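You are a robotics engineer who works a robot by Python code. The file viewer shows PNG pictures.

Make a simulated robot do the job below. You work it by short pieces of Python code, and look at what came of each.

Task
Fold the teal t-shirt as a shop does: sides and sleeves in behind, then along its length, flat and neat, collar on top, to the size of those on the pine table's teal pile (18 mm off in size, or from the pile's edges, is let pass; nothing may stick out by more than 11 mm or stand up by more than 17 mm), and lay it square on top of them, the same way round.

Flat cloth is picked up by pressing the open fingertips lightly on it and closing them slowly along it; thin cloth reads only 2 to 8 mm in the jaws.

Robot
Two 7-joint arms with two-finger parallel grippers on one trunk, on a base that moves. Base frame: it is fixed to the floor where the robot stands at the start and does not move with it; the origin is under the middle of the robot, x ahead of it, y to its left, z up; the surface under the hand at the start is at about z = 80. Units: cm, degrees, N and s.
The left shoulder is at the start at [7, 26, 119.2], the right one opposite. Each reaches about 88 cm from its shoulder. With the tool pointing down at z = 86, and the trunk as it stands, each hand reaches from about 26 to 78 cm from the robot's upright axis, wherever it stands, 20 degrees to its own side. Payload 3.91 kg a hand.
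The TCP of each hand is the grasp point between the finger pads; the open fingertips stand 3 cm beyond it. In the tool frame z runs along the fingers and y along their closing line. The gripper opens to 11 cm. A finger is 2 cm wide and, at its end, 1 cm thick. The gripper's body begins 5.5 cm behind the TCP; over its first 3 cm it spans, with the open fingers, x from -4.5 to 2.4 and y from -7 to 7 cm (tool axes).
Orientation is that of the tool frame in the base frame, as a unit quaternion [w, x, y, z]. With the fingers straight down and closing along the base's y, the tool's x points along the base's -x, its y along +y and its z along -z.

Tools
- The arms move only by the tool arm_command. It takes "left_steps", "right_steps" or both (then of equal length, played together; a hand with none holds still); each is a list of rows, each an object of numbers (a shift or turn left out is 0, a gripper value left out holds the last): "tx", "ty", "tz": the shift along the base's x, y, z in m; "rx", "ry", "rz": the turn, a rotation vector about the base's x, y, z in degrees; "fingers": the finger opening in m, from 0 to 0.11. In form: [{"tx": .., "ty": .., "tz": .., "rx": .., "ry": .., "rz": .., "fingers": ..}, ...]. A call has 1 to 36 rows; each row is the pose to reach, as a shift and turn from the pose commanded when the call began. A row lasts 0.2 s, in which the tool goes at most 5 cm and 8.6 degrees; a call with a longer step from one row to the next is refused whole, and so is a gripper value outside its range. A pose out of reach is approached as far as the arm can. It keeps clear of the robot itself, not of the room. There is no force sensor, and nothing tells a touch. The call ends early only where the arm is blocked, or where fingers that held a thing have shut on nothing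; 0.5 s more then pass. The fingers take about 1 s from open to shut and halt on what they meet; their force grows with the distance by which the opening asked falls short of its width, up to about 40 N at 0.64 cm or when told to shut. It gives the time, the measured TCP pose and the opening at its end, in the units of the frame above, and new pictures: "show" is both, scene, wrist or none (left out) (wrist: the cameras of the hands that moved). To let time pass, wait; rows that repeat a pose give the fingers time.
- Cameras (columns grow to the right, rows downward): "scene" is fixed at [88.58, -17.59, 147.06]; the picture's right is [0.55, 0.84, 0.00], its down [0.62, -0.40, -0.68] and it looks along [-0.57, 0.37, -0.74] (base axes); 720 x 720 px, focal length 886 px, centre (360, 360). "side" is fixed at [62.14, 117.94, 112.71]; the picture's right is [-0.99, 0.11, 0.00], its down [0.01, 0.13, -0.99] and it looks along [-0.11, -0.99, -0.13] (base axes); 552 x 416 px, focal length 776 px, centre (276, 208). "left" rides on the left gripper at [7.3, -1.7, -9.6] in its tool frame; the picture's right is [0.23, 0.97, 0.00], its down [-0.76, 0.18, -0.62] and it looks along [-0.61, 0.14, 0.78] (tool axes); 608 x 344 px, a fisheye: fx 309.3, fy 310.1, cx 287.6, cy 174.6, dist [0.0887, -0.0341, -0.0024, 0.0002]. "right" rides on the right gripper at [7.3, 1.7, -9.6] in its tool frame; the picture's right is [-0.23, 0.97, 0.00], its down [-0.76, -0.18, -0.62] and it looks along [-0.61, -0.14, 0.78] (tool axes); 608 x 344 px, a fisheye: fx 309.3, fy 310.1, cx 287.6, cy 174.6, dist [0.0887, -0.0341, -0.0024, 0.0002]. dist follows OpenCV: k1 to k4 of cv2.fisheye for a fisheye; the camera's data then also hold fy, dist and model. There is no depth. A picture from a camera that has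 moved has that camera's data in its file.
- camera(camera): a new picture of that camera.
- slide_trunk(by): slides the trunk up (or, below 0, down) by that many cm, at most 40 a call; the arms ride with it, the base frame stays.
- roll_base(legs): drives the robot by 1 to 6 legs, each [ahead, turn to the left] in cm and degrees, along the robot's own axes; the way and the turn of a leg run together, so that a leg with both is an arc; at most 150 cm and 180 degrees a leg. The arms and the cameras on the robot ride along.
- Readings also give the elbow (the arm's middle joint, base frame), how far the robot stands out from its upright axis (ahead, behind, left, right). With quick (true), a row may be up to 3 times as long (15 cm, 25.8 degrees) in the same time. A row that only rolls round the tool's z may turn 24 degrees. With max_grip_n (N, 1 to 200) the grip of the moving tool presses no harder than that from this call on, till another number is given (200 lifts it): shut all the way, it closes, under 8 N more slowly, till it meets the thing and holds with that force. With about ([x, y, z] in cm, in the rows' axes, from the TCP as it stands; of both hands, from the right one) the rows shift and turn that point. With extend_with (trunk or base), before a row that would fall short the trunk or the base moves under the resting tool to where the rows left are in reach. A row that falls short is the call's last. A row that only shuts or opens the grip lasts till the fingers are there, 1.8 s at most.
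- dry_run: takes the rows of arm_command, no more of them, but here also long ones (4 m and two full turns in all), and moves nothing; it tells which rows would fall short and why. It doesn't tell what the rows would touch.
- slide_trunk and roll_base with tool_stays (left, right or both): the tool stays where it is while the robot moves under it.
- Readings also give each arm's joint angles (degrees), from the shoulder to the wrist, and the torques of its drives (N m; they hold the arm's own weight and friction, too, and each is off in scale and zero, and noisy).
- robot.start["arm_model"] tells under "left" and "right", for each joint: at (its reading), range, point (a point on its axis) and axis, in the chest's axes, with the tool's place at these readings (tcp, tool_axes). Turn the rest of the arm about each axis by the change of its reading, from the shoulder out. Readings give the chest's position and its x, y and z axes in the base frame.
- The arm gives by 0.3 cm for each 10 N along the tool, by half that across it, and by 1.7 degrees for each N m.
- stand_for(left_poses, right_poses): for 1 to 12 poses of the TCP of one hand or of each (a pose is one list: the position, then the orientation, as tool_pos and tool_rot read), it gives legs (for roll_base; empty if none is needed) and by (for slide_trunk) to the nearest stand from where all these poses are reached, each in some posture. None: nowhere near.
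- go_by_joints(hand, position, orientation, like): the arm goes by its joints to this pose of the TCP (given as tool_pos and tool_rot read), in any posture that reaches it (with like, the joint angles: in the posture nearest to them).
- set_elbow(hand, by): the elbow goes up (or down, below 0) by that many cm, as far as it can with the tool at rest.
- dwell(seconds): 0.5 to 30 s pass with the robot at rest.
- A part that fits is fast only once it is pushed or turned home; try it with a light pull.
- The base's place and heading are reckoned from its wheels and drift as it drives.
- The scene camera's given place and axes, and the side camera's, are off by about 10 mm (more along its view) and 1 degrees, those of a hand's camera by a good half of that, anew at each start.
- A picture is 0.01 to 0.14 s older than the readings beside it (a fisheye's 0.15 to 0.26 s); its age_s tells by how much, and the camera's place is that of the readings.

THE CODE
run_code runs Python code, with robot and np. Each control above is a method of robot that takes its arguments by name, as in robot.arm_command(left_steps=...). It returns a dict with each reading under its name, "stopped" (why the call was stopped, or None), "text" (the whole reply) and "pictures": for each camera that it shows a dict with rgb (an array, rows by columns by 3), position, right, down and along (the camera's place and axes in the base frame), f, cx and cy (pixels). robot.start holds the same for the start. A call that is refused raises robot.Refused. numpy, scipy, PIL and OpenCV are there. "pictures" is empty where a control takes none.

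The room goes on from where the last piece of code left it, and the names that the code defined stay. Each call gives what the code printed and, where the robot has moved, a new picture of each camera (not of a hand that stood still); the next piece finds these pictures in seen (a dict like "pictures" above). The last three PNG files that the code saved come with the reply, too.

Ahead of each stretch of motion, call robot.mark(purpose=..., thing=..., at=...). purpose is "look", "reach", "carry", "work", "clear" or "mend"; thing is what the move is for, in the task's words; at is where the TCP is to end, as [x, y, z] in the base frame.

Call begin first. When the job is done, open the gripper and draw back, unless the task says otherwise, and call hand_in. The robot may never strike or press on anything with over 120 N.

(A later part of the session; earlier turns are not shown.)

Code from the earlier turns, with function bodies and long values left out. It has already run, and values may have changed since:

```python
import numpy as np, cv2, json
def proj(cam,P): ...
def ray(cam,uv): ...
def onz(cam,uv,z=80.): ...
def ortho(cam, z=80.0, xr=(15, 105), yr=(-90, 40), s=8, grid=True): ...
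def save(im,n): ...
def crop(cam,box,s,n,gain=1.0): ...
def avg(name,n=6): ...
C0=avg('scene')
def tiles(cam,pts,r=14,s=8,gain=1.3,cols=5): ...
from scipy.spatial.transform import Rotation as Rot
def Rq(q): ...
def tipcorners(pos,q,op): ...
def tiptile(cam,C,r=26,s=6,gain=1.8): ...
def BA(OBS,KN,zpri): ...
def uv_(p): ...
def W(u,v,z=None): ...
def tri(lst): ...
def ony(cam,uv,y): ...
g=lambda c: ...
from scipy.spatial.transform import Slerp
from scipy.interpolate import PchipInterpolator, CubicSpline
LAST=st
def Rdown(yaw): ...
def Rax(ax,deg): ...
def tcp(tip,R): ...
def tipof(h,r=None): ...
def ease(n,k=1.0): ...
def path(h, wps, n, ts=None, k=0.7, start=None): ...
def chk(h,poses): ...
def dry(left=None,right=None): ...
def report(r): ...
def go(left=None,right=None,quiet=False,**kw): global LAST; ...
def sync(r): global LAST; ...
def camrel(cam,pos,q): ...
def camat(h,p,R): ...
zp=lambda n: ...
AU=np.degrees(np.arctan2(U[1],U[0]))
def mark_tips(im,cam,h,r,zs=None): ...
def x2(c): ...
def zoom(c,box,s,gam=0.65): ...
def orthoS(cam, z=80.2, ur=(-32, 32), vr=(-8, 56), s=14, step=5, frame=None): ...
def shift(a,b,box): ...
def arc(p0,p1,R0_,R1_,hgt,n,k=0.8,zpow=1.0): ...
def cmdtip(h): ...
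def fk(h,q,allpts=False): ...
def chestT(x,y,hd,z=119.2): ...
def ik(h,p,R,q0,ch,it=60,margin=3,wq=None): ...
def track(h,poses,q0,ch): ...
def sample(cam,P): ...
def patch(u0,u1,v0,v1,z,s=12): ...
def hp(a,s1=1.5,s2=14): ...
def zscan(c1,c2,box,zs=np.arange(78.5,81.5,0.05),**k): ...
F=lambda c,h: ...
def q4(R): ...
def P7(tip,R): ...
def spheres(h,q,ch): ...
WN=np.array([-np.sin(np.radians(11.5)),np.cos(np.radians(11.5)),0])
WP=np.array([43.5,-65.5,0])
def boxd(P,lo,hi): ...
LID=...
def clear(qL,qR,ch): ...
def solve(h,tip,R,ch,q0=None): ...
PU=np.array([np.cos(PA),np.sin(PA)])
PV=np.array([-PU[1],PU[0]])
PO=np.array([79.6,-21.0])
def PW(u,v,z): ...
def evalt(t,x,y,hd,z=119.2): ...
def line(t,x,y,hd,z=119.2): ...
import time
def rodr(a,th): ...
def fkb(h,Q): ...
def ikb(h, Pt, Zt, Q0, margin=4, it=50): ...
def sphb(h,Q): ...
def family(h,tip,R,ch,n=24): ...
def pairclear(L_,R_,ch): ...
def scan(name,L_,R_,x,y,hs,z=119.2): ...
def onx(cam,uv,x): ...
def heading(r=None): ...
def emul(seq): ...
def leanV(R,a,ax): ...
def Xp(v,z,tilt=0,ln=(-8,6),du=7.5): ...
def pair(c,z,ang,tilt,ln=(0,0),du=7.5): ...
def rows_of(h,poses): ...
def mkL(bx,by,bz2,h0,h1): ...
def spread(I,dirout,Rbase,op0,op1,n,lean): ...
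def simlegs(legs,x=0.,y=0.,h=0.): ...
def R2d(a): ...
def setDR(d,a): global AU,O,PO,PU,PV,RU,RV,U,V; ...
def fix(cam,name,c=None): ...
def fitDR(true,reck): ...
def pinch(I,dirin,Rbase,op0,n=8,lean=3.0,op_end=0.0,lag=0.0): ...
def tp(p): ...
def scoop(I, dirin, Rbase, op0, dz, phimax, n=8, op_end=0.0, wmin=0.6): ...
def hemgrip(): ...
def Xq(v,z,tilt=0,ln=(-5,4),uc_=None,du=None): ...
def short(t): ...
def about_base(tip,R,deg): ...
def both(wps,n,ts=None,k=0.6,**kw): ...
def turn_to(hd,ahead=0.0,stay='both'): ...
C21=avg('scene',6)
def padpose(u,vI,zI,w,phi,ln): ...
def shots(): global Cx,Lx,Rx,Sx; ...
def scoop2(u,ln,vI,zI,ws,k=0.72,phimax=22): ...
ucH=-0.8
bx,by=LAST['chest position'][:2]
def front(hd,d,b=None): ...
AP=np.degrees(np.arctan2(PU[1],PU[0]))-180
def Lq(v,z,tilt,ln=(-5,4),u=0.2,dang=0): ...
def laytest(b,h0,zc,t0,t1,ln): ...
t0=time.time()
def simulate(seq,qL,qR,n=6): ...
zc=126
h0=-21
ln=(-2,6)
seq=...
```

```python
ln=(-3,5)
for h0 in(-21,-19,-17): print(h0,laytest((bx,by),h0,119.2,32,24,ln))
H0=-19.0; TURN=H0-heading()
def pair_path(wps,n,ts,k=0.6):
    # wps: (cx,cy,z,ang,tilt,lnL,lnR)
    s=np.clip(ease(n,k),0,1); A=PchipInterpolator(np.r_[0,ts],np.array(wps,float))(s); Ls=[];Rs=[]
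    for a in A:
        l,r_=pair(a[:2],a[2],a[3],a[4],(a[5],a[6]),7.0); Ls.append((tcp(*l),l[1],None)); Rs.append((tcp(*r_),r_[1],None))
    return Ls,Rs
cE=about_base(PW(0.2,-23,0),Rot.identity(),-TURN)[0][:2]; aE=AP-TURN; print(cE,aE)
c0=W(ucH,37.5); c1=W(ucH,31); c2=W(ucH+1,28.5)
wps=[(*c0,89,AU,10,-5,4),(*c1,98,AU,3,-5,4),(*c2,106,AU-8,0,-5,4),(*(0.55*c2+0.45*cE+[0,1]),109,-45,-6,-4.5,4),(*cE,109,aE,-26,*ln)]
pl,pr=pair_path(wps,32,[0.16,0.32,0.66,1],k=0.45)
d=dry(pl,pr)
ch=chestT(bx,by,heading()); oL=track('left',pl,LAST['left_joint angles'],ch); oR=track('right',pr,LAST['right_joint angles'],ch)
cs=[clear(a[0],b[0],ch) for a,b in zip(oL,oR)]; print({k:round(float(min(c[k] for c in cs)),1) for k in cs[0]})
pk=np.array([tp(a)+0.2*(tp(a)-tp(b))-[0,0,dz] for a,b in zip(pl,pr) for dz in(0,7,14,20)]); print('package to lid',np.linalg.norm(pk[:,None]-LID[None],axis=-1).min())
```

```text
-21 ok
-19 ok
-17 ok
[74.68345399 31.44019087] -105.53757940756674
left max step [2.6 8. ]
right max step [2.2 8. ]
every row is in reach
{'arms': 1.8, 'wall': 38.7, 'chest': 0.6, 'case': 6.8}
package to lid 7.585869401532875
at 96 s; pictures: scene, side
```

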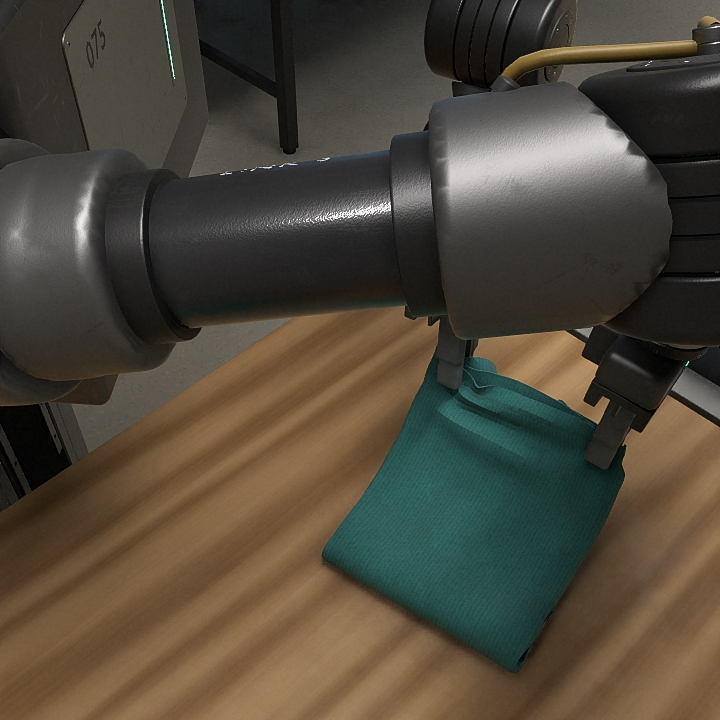

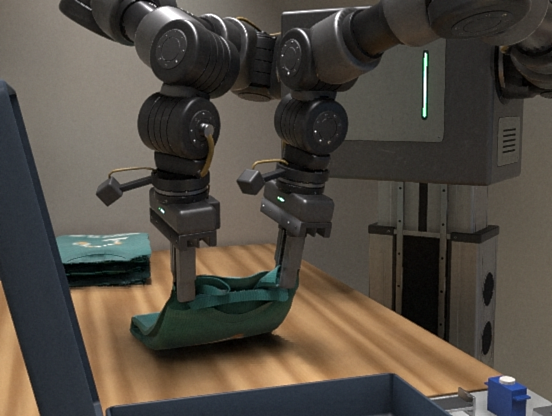

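```python
def pair_path(wps,n,ts,k=0.6):
    # wps: (cx,cy,z,ang,tilt,lnL,lnR,du)
    s=np.clip(ease(n,k),0,1); A=PchipInterpolator(np.r_[0,ts],np.array(wps,float))(s); Ls=[];Rs=[]
    for a in A:
        l,r_=pair(a[:2],a[2],a[3],a[4],(a[5],a[6]),a[7]); Ls.append((tcp(*l),l[1],None)); Rs.append((tcp(*r_),r_[1],None))
    return Ls,Rs
wA=[(*c0,89,AU,10,-5,4,7.0),(*c1,97.5,AU,3,-5,4,6.9),(*c2,105,AU-4,0,-5,4,6.85)]
pl,pr=pair_path(wA,10,[0.55,1],k=0.5)
r=go(pl,pr); shots()
save(zoom(Sx,(140,170,330,360),6,0.55),'b.png'); save(np.vstack([zoom(Lx,(180,0,420,180),4.2,0.6),zoom(Rx,(180,0,420,150),4.2,0.6)]),'c.png')
```

```text
left tip [ 54.31  10.61 104.99] err [-0.    0.02 -0.01] [-0.3 -0.1 -0.2] open 0.73 
   q [125.5, -12.9, -92.7, 108.7, -67.0, 23.9, 1.9] tq [15.3, 6.6, 6.77, -4.65, 0.11, -0.12, 0.17] elbow [36.3, 27.8, 140.1]
right tip [ 67.38  14.72 105.04] err [-0.    0.03  0.04] [-0.4 -0.1 -0.2] open 0.64 
   q [126.1, 27.2, -111.6, 116.2, -70.1, 30.3, 33.0] tq [16.45, -1.12, 6.3, -3.53, -0.07, 0.11, 0.12] elbow [79.6, -6.5, 138.9]
t 98.3 stopped None chest [25.42, -9.87, 119.21] base [25.62, -10.02, 52.2]
at 99 s; pictures: scene, right, left, side, b.png, c.png
```

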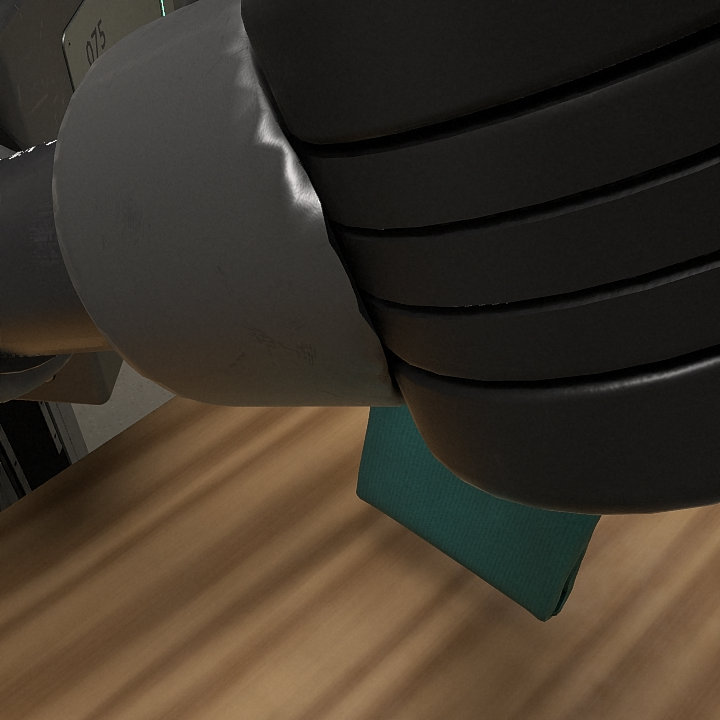

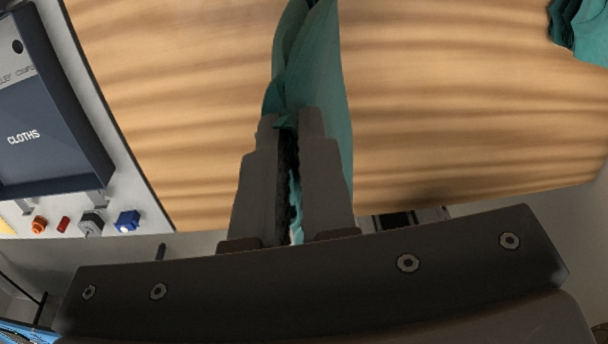

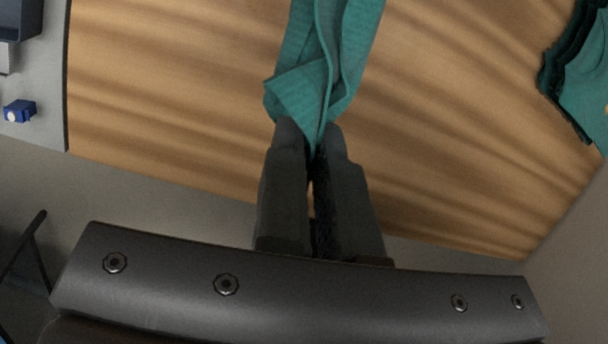

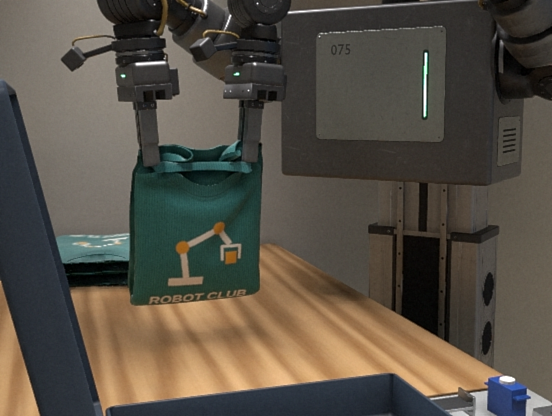

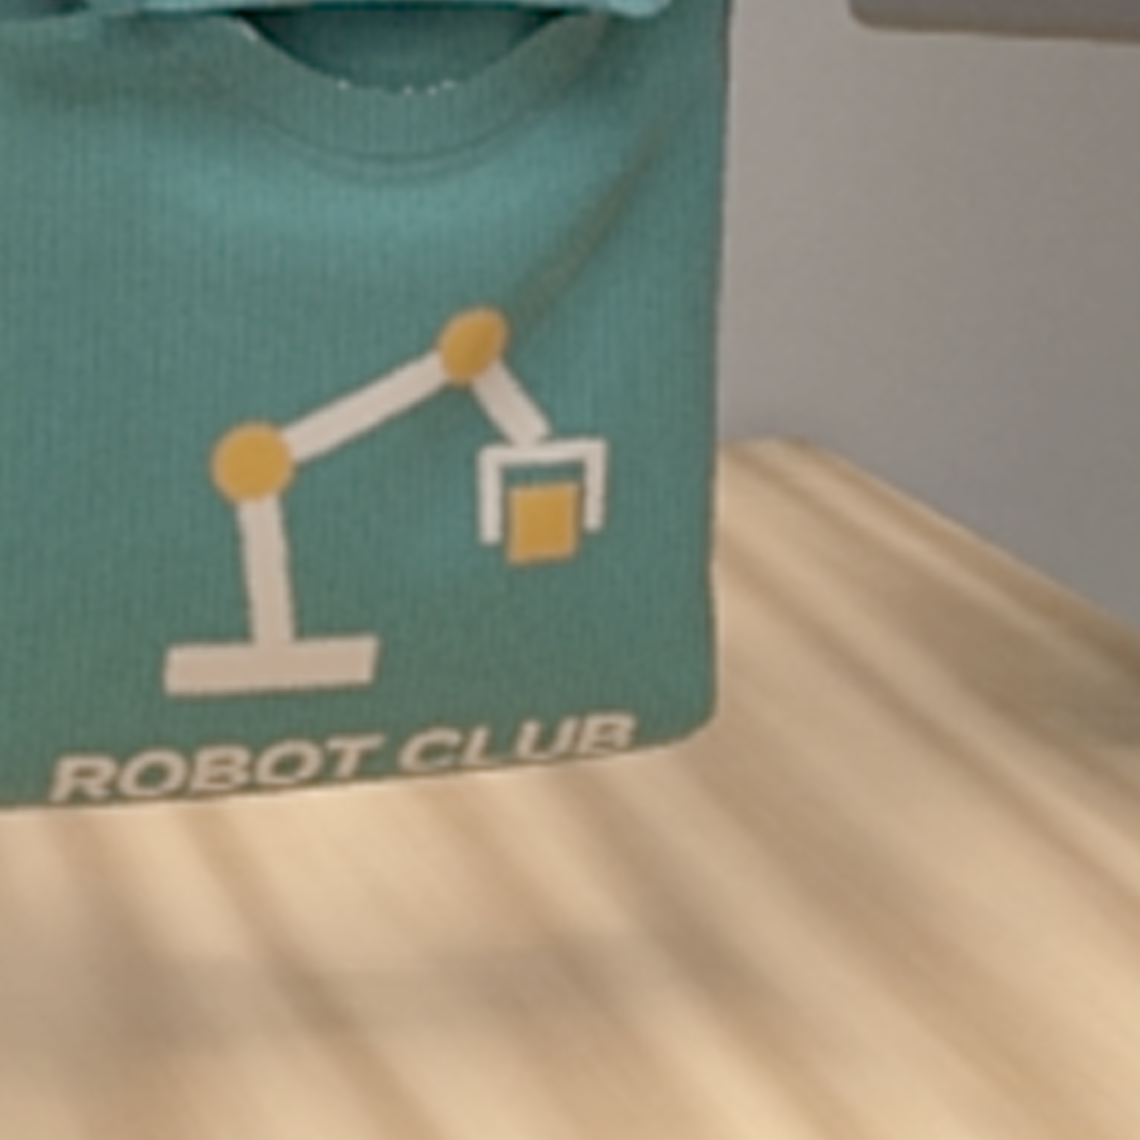

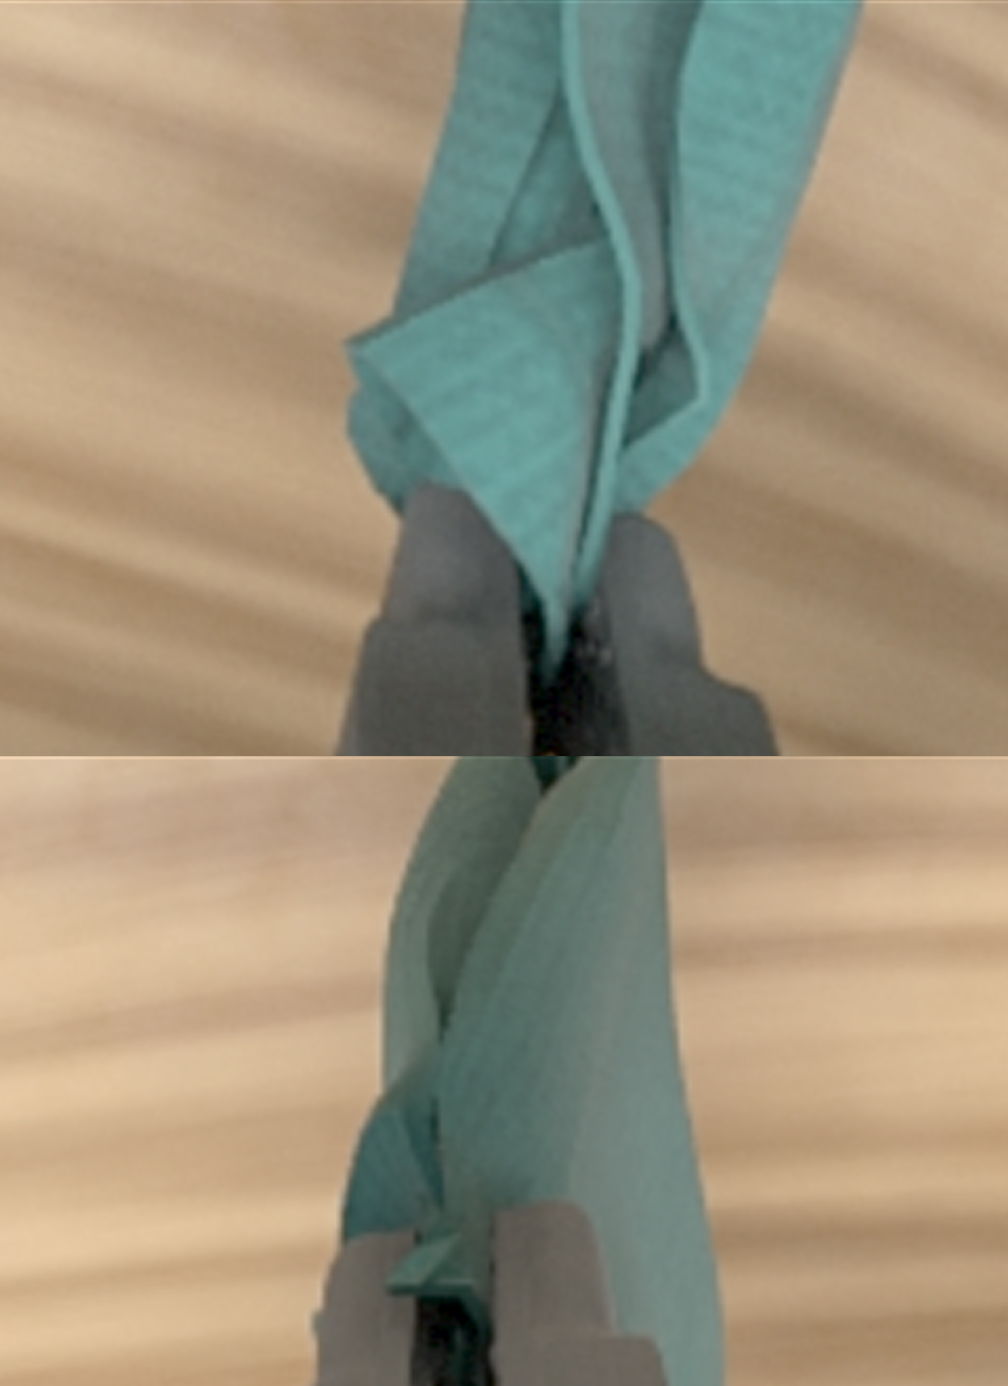

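```python
S22=Sx; Sf=fix(S22,'side'); tl,tr=tipof('left'),tipof('right'); e1=(tr-tl)/np.linalg.norm(tr-tl); nrm=np.cross(e1,[0,0,1.])
def onplane(uv,off=0):
    d=ray(Sf,uv); p0=(tl+tr)/2-nrm*off; t=((p0-Sf['position'])@nrm)/(d@nrm); q=Sf['position']+t*d-(tl+tr)/2; return np.array([q@e1,q[2]]).round(1)
print('tips px',proj(Sf,tl).round(1),proj(Sf,tr).round(1))
for n,p in dict(bl=(131,304.5),br=(259,292),ml=(130,230),mr=(261,230),tl=(134,175),tr=(263,165),tipR=(151,166),tipL=(250,161),neck=(207,185),o1=(182,247),o2=(219,227.5)).items(): print(n,onplane(p))
save(zoom(S22,(115,125,285,315),6,0.55),'b.png')
wB=[wA[-1],(*(0.55*c2+0.45*cE+[0,1]),108.5,-45,-6,-4.5,4,6.8),(*cE,109,aE,-26,*ln,6.9)]
pl,pr=pair_path(wB,22,[0.5,1],k=0.5); d=dry(pl,pr)
```

```text
tips px [243.7 160.4] [147.3 163.6]
bl [  9.5 -18.9]
br [ -9.1 -19.1]
ml [ 9.4 -8.7]
mr [ -9.4 -10.1]
tl [ 8.7 -1.4]
tr [-9.8 -0.8]
tipR [ 6.4 -0.3]
tipL [-7.8 -0.1]
neck [-1.4 -3.2]
o1 [  2.3 -11.6]
o2 [-3.1 -9.3]
left max step [2.2 7.3]
right max step [0.9 7.3]
every row is in reach
at 99 s; pictures: scene, side, b.png
```

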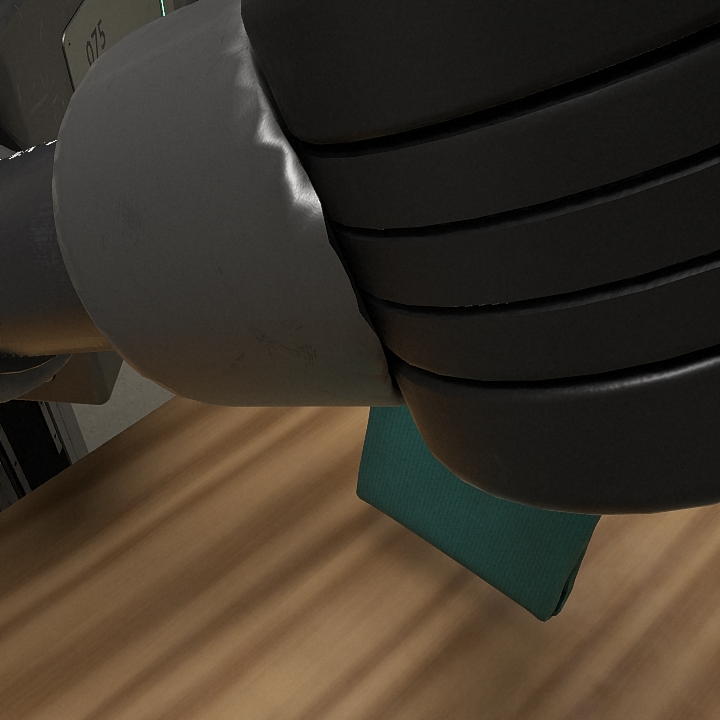

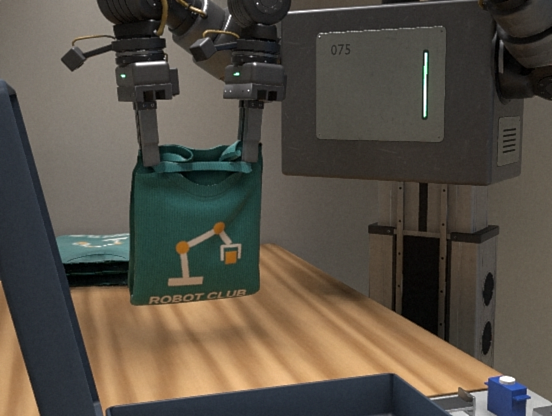

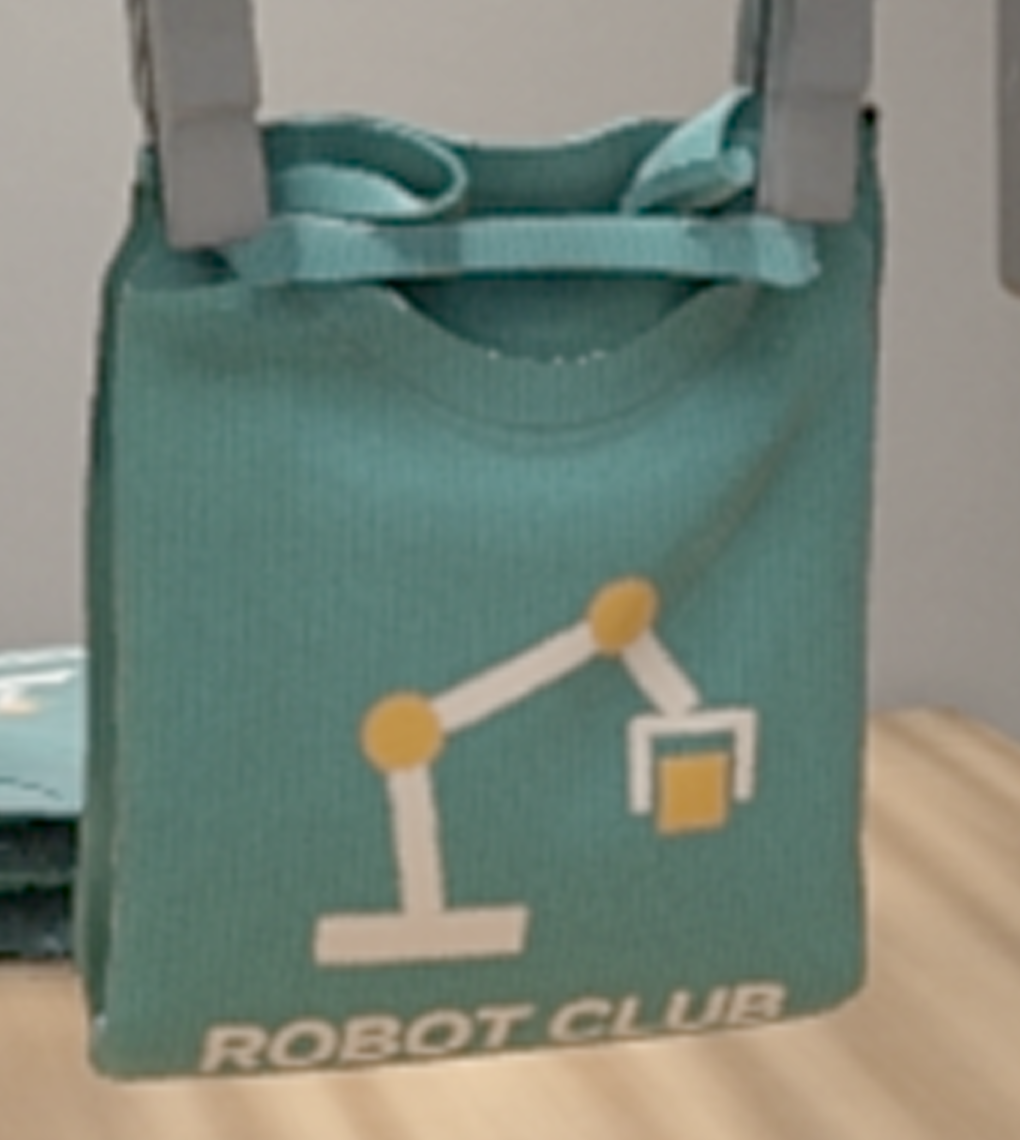

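```python
Cf=fix(Cx,'scene'); Rf=fix(Rx,'right'); mid=(tl+tr)/2; e2=np.cross([0,0,1.],e1)
rel=lambda X:np.array([(X-mid)@e1,(X-mid)@e2,X[2]-mid[2]]).round(1)
for n,a,b in(('near',(358,493),(259,292)),('far',(548,619),(132,303))):
    X,e=tri([(Cf,a),(Sf,b)]); print(n,rel(X),e)
# profile of the far edge as the right camera sees it, on the plane u=+9.2
A,B=np.meshgrid(np.arange(4,-26,-0.04),np.arange(12,-12,-0.04),indexing='ij')
P=mid+9.2*e1+B[...,None]*e2+A[...,None]*np.array([0,0,1.]); uv=proj(Rf,P).astype(np.float32)
im=cv2.remap(np.clip(255*(Rx['rgb']/255.)**0.6,0,255).astype(np.uint8),uv[...,0],uv[...,1],cv2.INTER_CUBIC)
uv=proj(Cf,P).astype(np.float32); im2=cv2.remap(np.clip(255*(Cx['rgb']/255.)**0.6,0,255).astype(np.uint8),uv[...,0],uv[...,1],cv2.INTER_CUBIC)
for q in(im,im2):
    for z in range(0,-26,-5): cv2.line(q,(0,(4-z)*25),(600,(4-z)*25),(255,255,255),1); cv2.putText(q,str(z),(0,(4-z)*25-2),0,.5,(255,255,0),1)
    cv2.line(q,(300,0),(300,750),(255,255,255),1)
save(np.hstack([im,im2]),'a.png'); save(zoom(Cx,(340,390,620,640),3.5,0.6),'b.png')
print(uv_(onz(fix(C21,'scene'),(321,557),81.5)),uv_(onz(fix(C21,'scene'),(517,674),81.3)))
```

```text
near [-10.1  -3.5 -20.2] [array([-2.5, -4.2]), array([-2.4,  1.4])]
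far [  8.6  -3.6 -19.7] [array([-0.3, -0.3]), array([-0.2,  0.1])]
[-9.74398134 20.28810147] [ 8.40889917 21.02653614]
at 99 s; pictures: a.png, b.png
```

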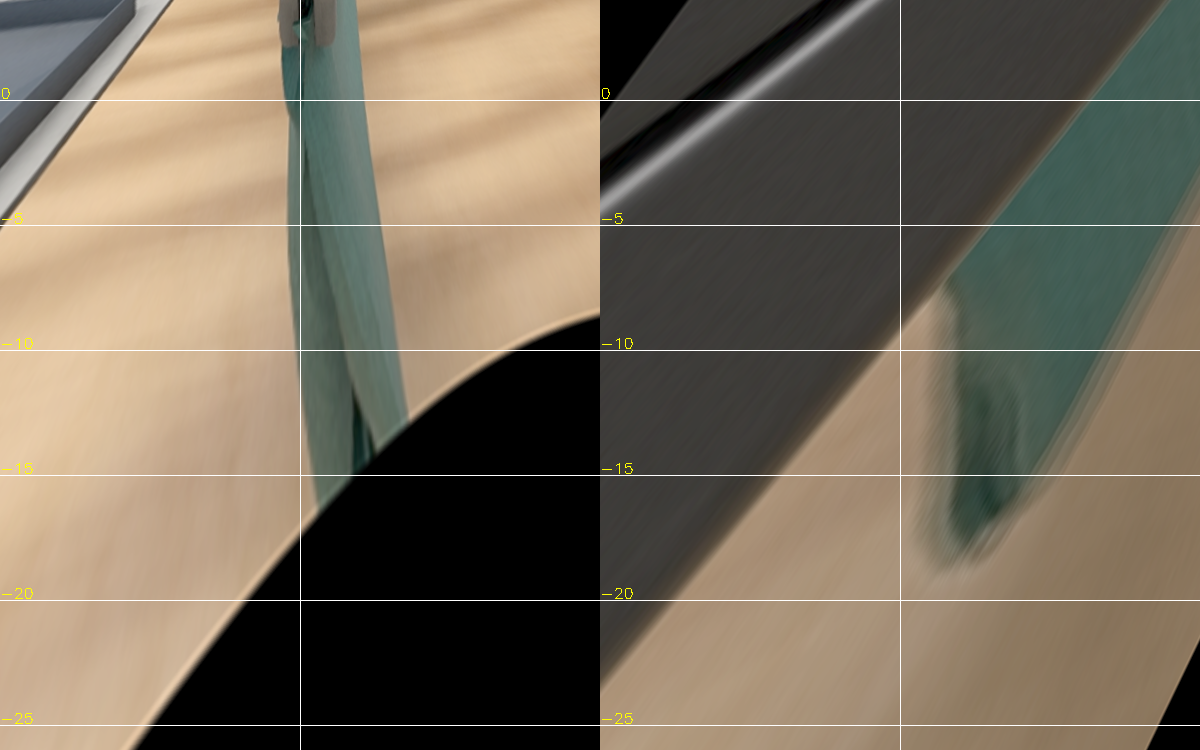

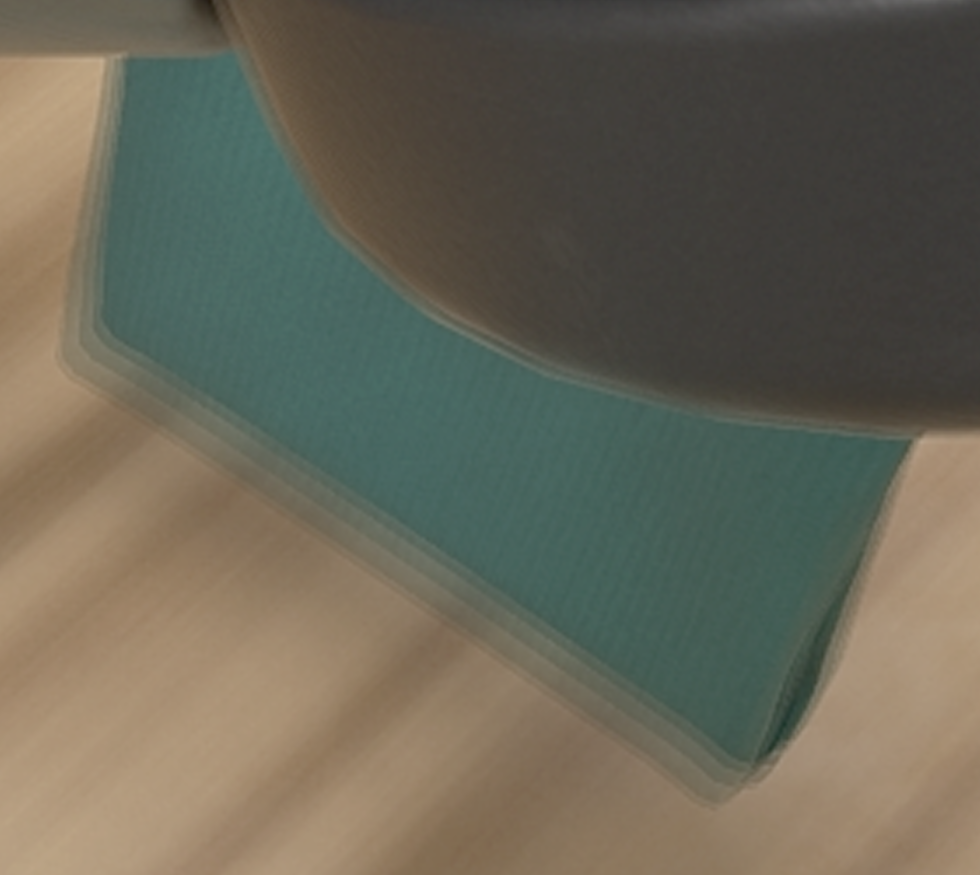

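```python
H0=-20.0; TURN=H0-heading()
cE=about_base(PW(0.2,-23,0),Rot.identity(),-TURN)[0][:2]; aE=AP-TURN
wB=[wA[-1],(*(0.55*c2+0.45*cE+[0,1]),108.5,-45,-6,-4.5,4,6.8),(*cE,109,aE,-26,*ln,6.9)]
pl,pr=pair_path(wB,24,[0.5,1],k=0.7); d=dry(pl,pr)
if 'every row' in d['text']:
    r=go(pl,pr); shots()
    qL,qR=r['left_joint angles'],r['right_joint angles']
    cs=[clear(qL,qR,chestT(bx,by,h)) for h in np.linspace(heading(),H0,20)]; print({k:round(float(min(c[k] for c in cs)),1) for k in cs[0]})
    cam=fix(C0,'scene')['position']; print('scene camera',min((np.linalg.norm(S[:,:3]-cam,axis=1)-S[:,3]).min() for h in np.linspace(heading(),H0,40) for S in(spheres('left',qL,chestT(bx,by,h))[0],spheres('right',qR,chestT(bx,by,h))[0])))
```

```text
left max step [2.2 7.2]
right max step [0.9 7.2]
every row is in reach
left tip [ 75.72  38.98 109.06] err [-0.05 -0.03  0.06] [ 0.3 -0.1  0. ] open 0.69 
   q [116.3, -13.9, -137.5, 42.0, -24.1, 55.8, -153.1] tq [25.68, 4.71, 3.84, -8.73, 0.64, -0.09, 0.18] elbow [38.4, 31.2, 133.1]
right tip [ 72.31  25.63 108.98] err [ 0.02 -0.01 -0.02] [ 0.1  0.1 -0. ] open 0.62 
   q [133.9, -1.4, -128.7, 94.4, -72.6, 25.3, 147.7] tq [17.62, 5.52, 3.58, -4.97, -0.69, -0.24, 0.11] elbow [65.1, 4.3, 143.9]
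t 104.6 stopped None chest [25.44, -9.91, 119.13] base [25.62, -10.01, 52.2]
{'arms': 1.6, 'wall': 12.6, 'chest': 1.0, 'case': 7.1}
scene camera 10.453390457611722
at 105 s; pictures: scene, right, left, side
```

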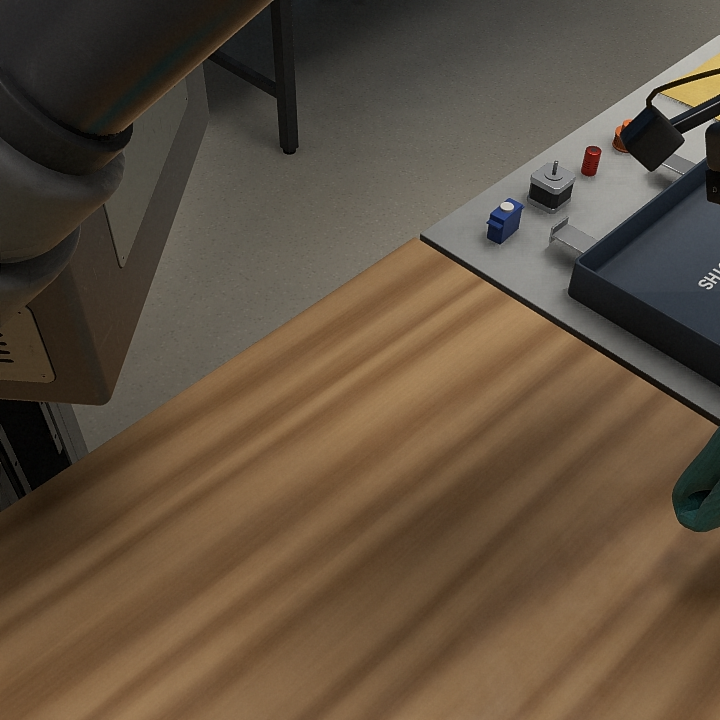

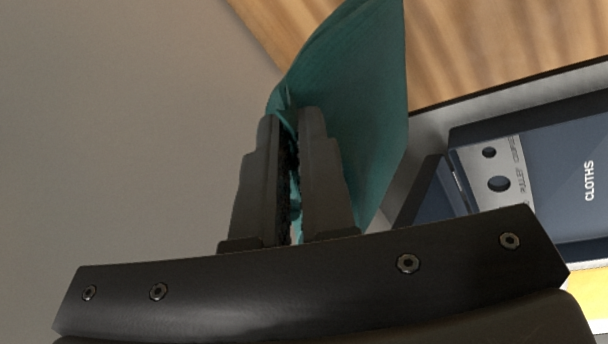

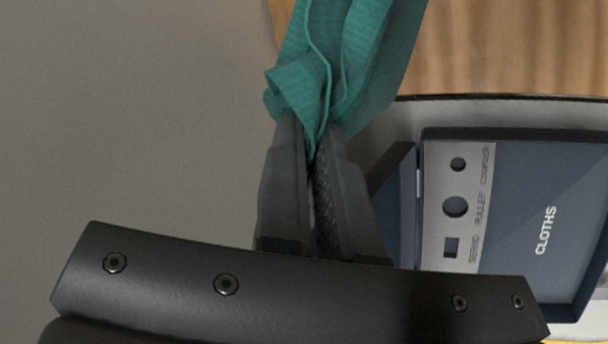

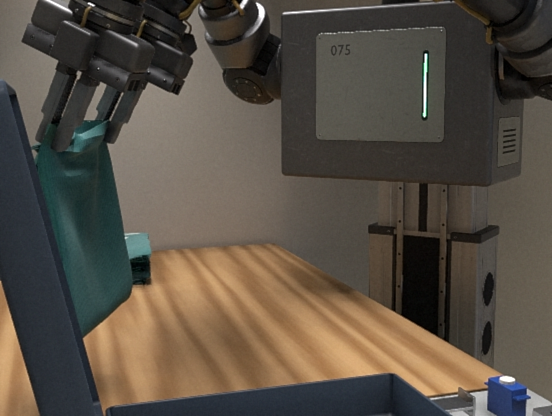

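```python
robot.mark(purpose='carry',thing='folded teal t-shirt, to the pile',at=[float(x) for x in PW(-7,-22,112)])
r=turn_to(H0,stay=None); shots()
def orthoP(cam,z=85.3,ur=(-14,14),vr=(-32,5),s=20): return orthoS(cam,z,ur,vr,s,5,frame=(PO,PU,PV))
def puv(p): d=np.asarray(p)[:2]-PO; return np.array([d@PU,d@PV])
L23,R23,S23=Lx,Rx,Sx
save(np.vstack([orthoP(fix(Lx,'left')),orthoP(fix(Rx,'right'))]),'a.png'); save(zoom(Sx,(30,90,200,300),5,0.6),'b.png')
for h in('left','right'): print(h,puv(tipof(h)).round(2))
```

```text
left tip [ 87.35 -43.02 108.99] err [0. 0. 0.] [0. 0. 0.] open 0.69 
   q [116.0, -13.9, -137.8, 41.5, -23.7, 56.2, -153.3] tq [25.44, 4.56, 4.33, -8.48, 0.68, -0.22, 0.13] elbow [68.6, -9.9, 133.0]
right tip [ 73.56 -43.74 109.04] err [0. 0. 0.] [0. 0. 0.] open 0.48 
   q [133.8, -1.5, -128.6, 93.9, -72.9, 25.7, 147.6] tq [18.03, 4.39, 3.43, -4.88, -0.89, -0.24, 0.18] elbow [51.0, -43.4, 143.9]
t 108.9 stopped None chest [25.46, -9.9, 119.13] base [25.14, -10.2, -20.5]
{'left': [12.91, -81.17, -0.01], 'right': [2.28, -68.16, 0.04]}
left [  7.12 -23.14]
right [ -6.69 -23.07]
at 110 s; pictures: scene, right, left, side, a.png, b.png
```

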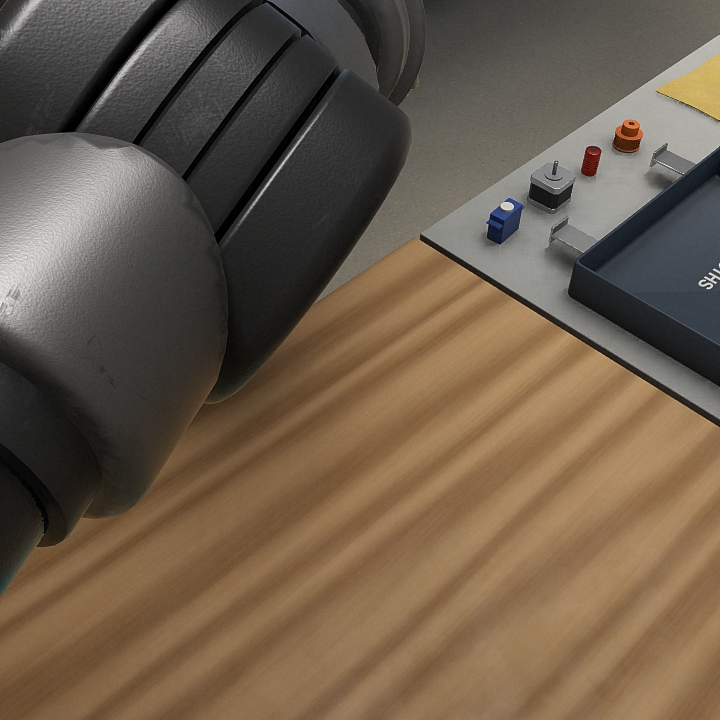

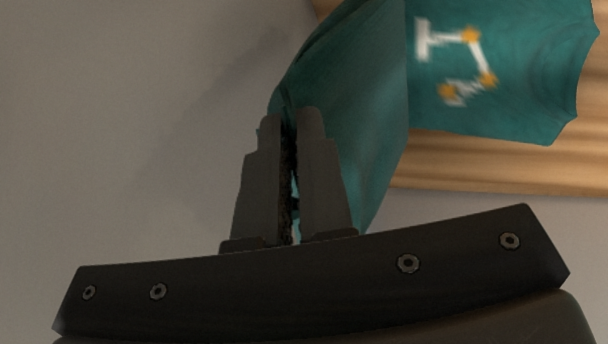

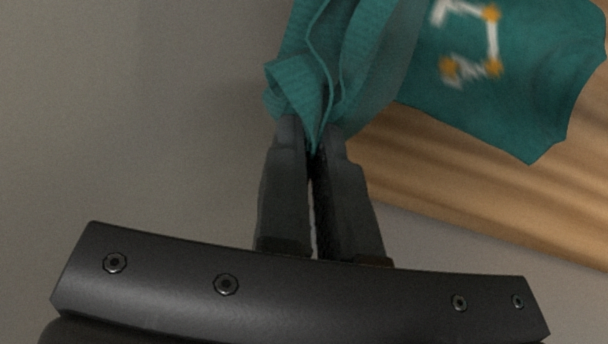

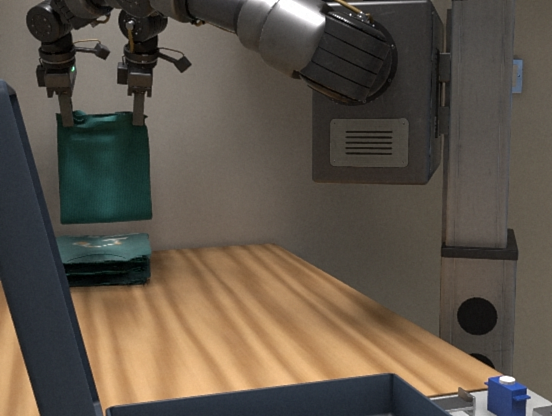

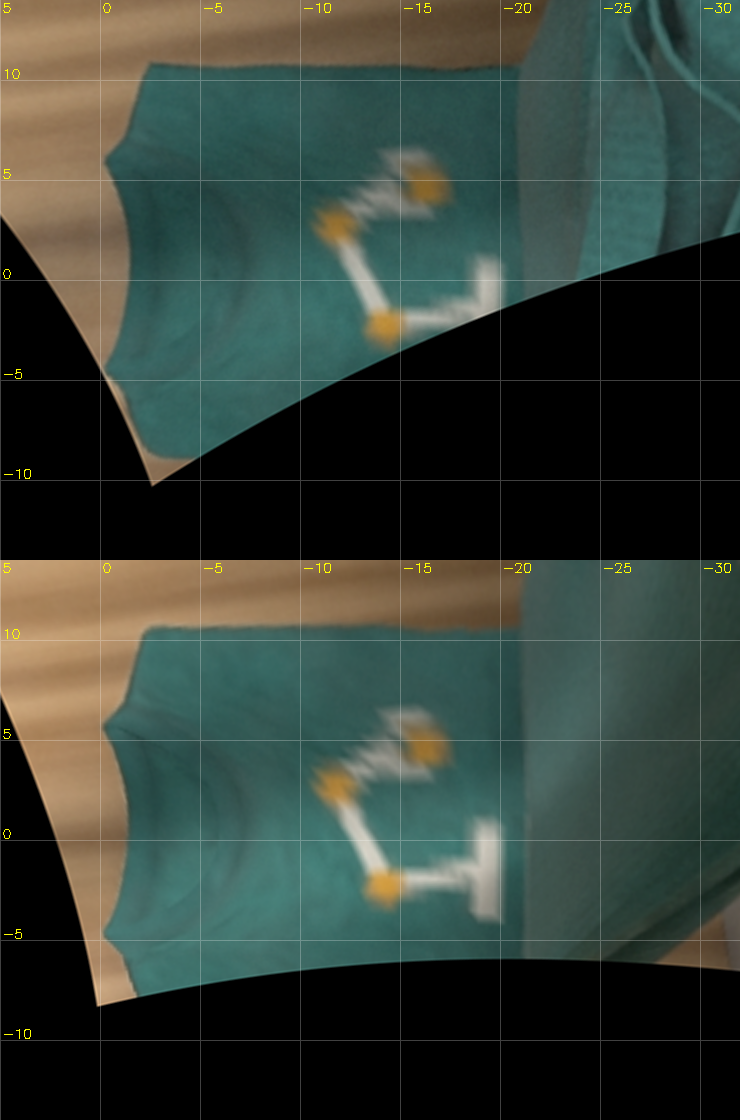

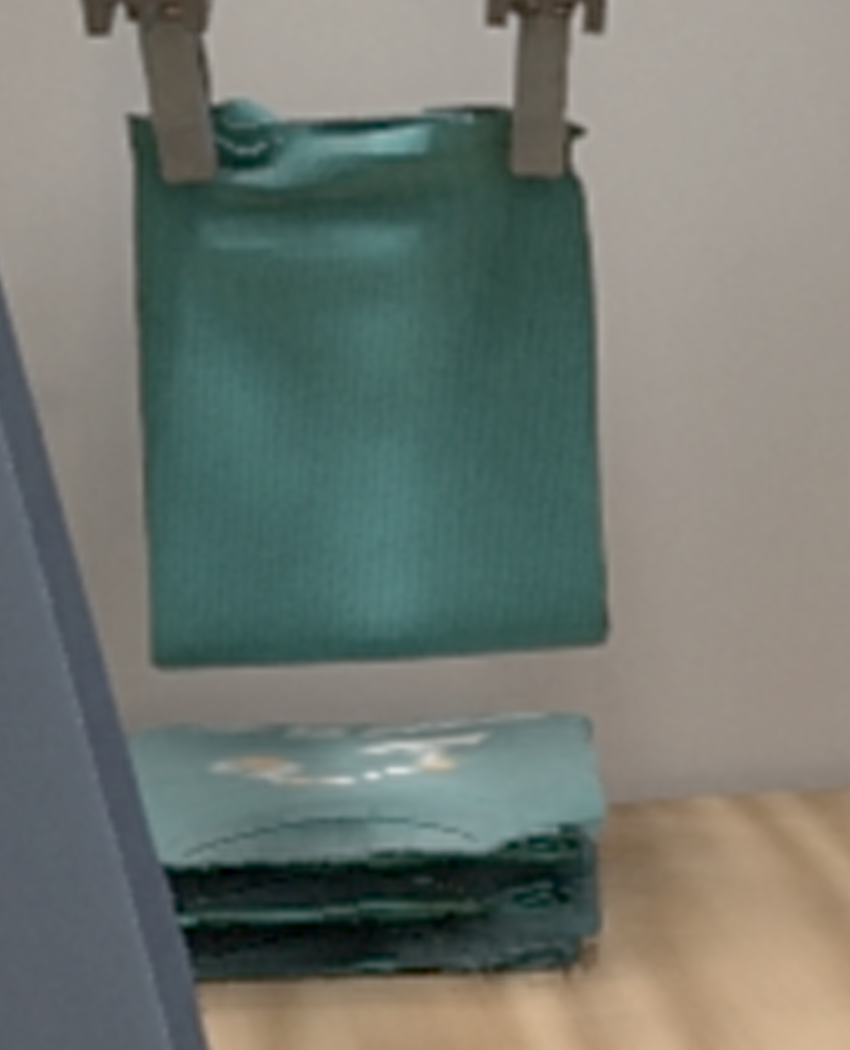

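```python
R24=avg('right',8); L24=avg('left',6)
save(np.vstack([zoom(R24,(220,0,420,170),5,0.5),zoom(L24,(220,0,420,170),5,0.5)[:600]]),'a.png')
Lf,Rf=fix(L24,'left'),fix(R24,'right')
for n,a,b in(('O1',(490,14),(470,35.5)),('O2',(492,67),(487,80)),('O3',(450,66),(447,91)),('sF',(531,164),(549,146)),('cF',(567,139),(577,116)),('cN',(606,41),(599,31))):
    X,e=tri([(Lf,a),(Rf,b)]); print(n,puv(X).round(2),round(X[2],2),e)
```

```text
O1 [ -2.24 -14.27] 85.19 [array([0.3, 0.2]), array([-0.3, -0.1])]
O2 [  2.81 -11.89] 85.21 [array([0.2, 0.2]), array([-0.3, -0.1])]
O3 [  4.55 -16.26] 85.6 [array([-0.5, -0.3]), array([0.5, 0.2])]
sF [10.54 -2.37] 85.44 [array([0.1, 0.1]), array([-0.1, -0.1])]
cF [5.89 0.14] 84.99 [array([-0.3, -0.3]), array([0.4, 0.2])]
cN [-5.64 -1.88] 87.77 [array([3.1, 2.2]), array([-3.7, -1.7])]
at 110 s; pictures: a.png
```

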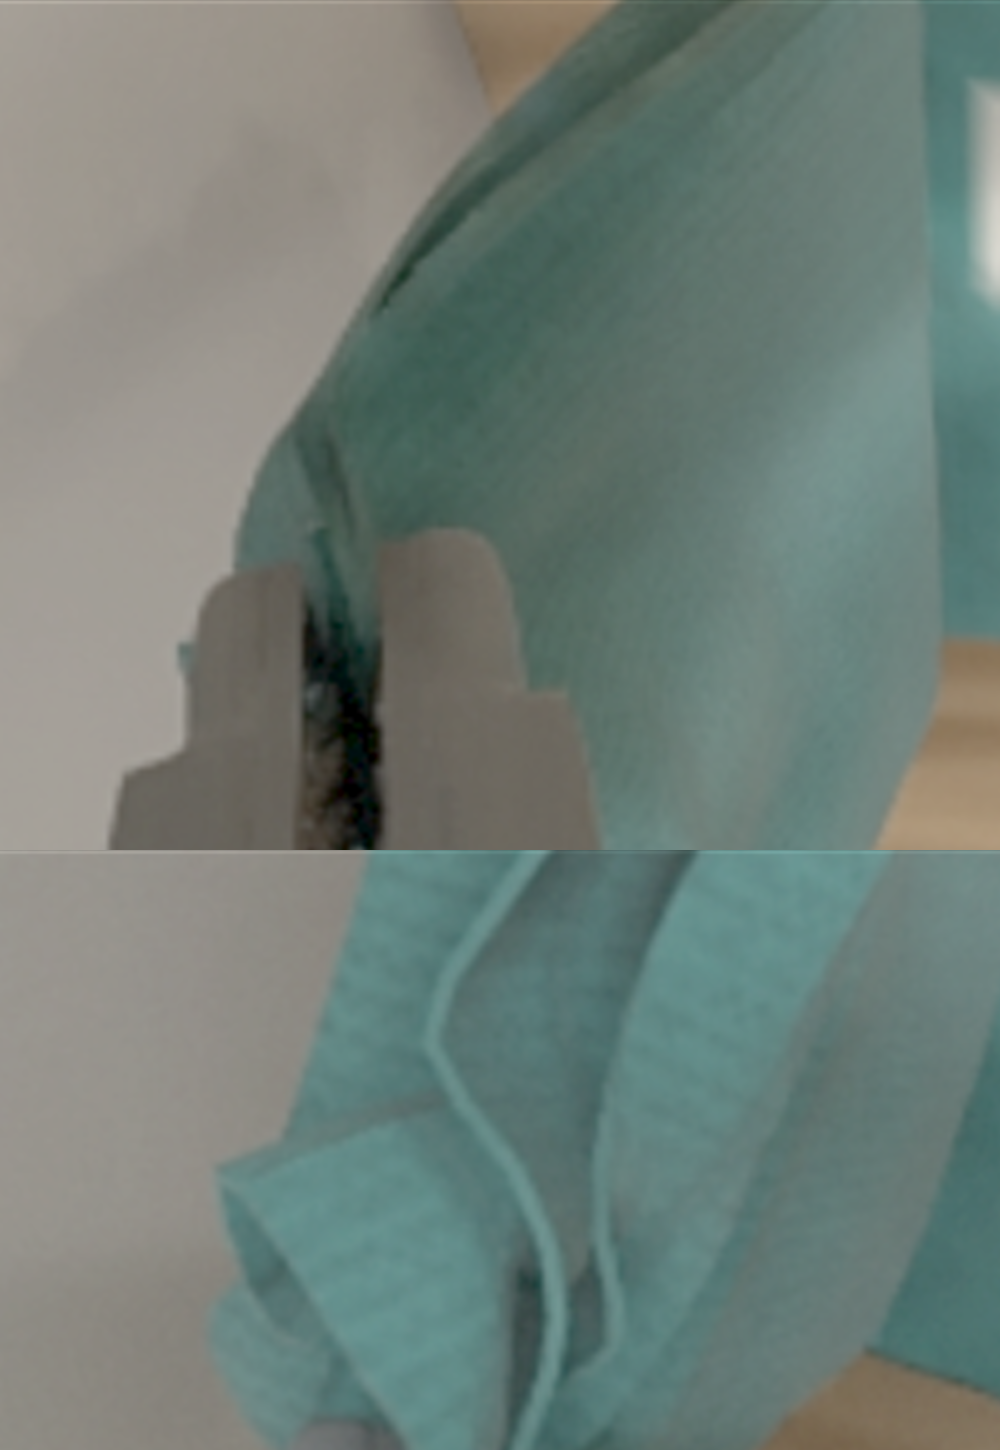

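```python
def Lw(v,z,tilt,u,du=6.9,dang=1.0): return (*PW(u,v,0)[:2],z,AP+dang,-tilt,*ln,du)
cur=(*((cmdtip('left')+cmdtip('right'))/2),AP-0.3,-26,*ln,6.9)
wL=[cur,Lw(-26.8,107.6,34,1.25),Lw(-25.6,104.7,34,1.25),Lw(-18.5,102.6,32,1.15),Lw(-13.8,99.3,30,1.05),Lw(-9.0,94.3,27,0.95)]
pl,pr=pair_path(wL,24,[0.22,0.38,0.62,0.8,1],k=0.4)
w2=[wL[-1],Lw(-6.4,90.5,25,0.9),Lw(-5.0,87.8,24,0.9)]
pl2,pr2=pair_path(w2,7,[0.55,1],k=0.5)
d=dry(pl+pl2,pr+pr2)
ch=chestT(bx,by,heading()); oL=track('left',pl,LAST['left_joint angles'],ch); oR=track('right',pr,LAST['right_joint angles'],ch)
cs=[clear(a[0],b[0],ch) for a,b in zip(oL,oR)]; print({k:round(float(min(c[k] for c in cs)),1) for k in cs[0]}, 'tip to wall',min((tp(p)-WP)@WN for p in pl))
if 'every row' in d['text']:
    r=go(pl[:15],pr[:15]); shots()
    save(np.vstack([orthoP(fix(Lx,'left'),86),orthoP(fix(Rx,'right'),86)]),'a.png'); save(zoom(Sx,(30,120,200,300),5,0.6),'b.png')
    for h in('left','right'): print(h,puv(tipof(h)).round(2))
```

```text
left max step [1.8 1.6]
right max step [1.8 1.7]
every row is in reach
{'arms': 1.7, 'wall': 10.3, 'chest': -0.3, 'case': 40.9} tip to wall 9.64504581912849
left tip [ 87.89 -37.35 102.19] err [-0.05  0.01  0.02] [-0.   0.2  0.3] open 0.67 
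   q [114.7, 1.0, -133.1, 67.2, -19.5, 33.8, -154.8] tq [26.0, 2.67, 5.83, -7.35, 0.82, -0.22, 0.21] elbow [73.5, -1.6, 133.1]
right tip [ 74.21 -38.5  102.12] err [ 0.03 -0.12 -0.05] [0.  0.  0.1] open 0.48 
   q [126.2, -12.1, -128.3, 93.0, -74.3, 19.6, 156.5] tq [18.39, 7.37, 3.41, -4.38, -1.01, -0.29, 0.2] elbow [55.3, -37.6, 139.1]
t 114.5 stopped None chest [25.42, -9.95, 119.14] base [25.14, -10.2, -20.4]
left [  7.98 -17.51]
right [ -5.74 -17.88]
at 115 s; pictures: scene, right, left, side, a.png, b.png
```

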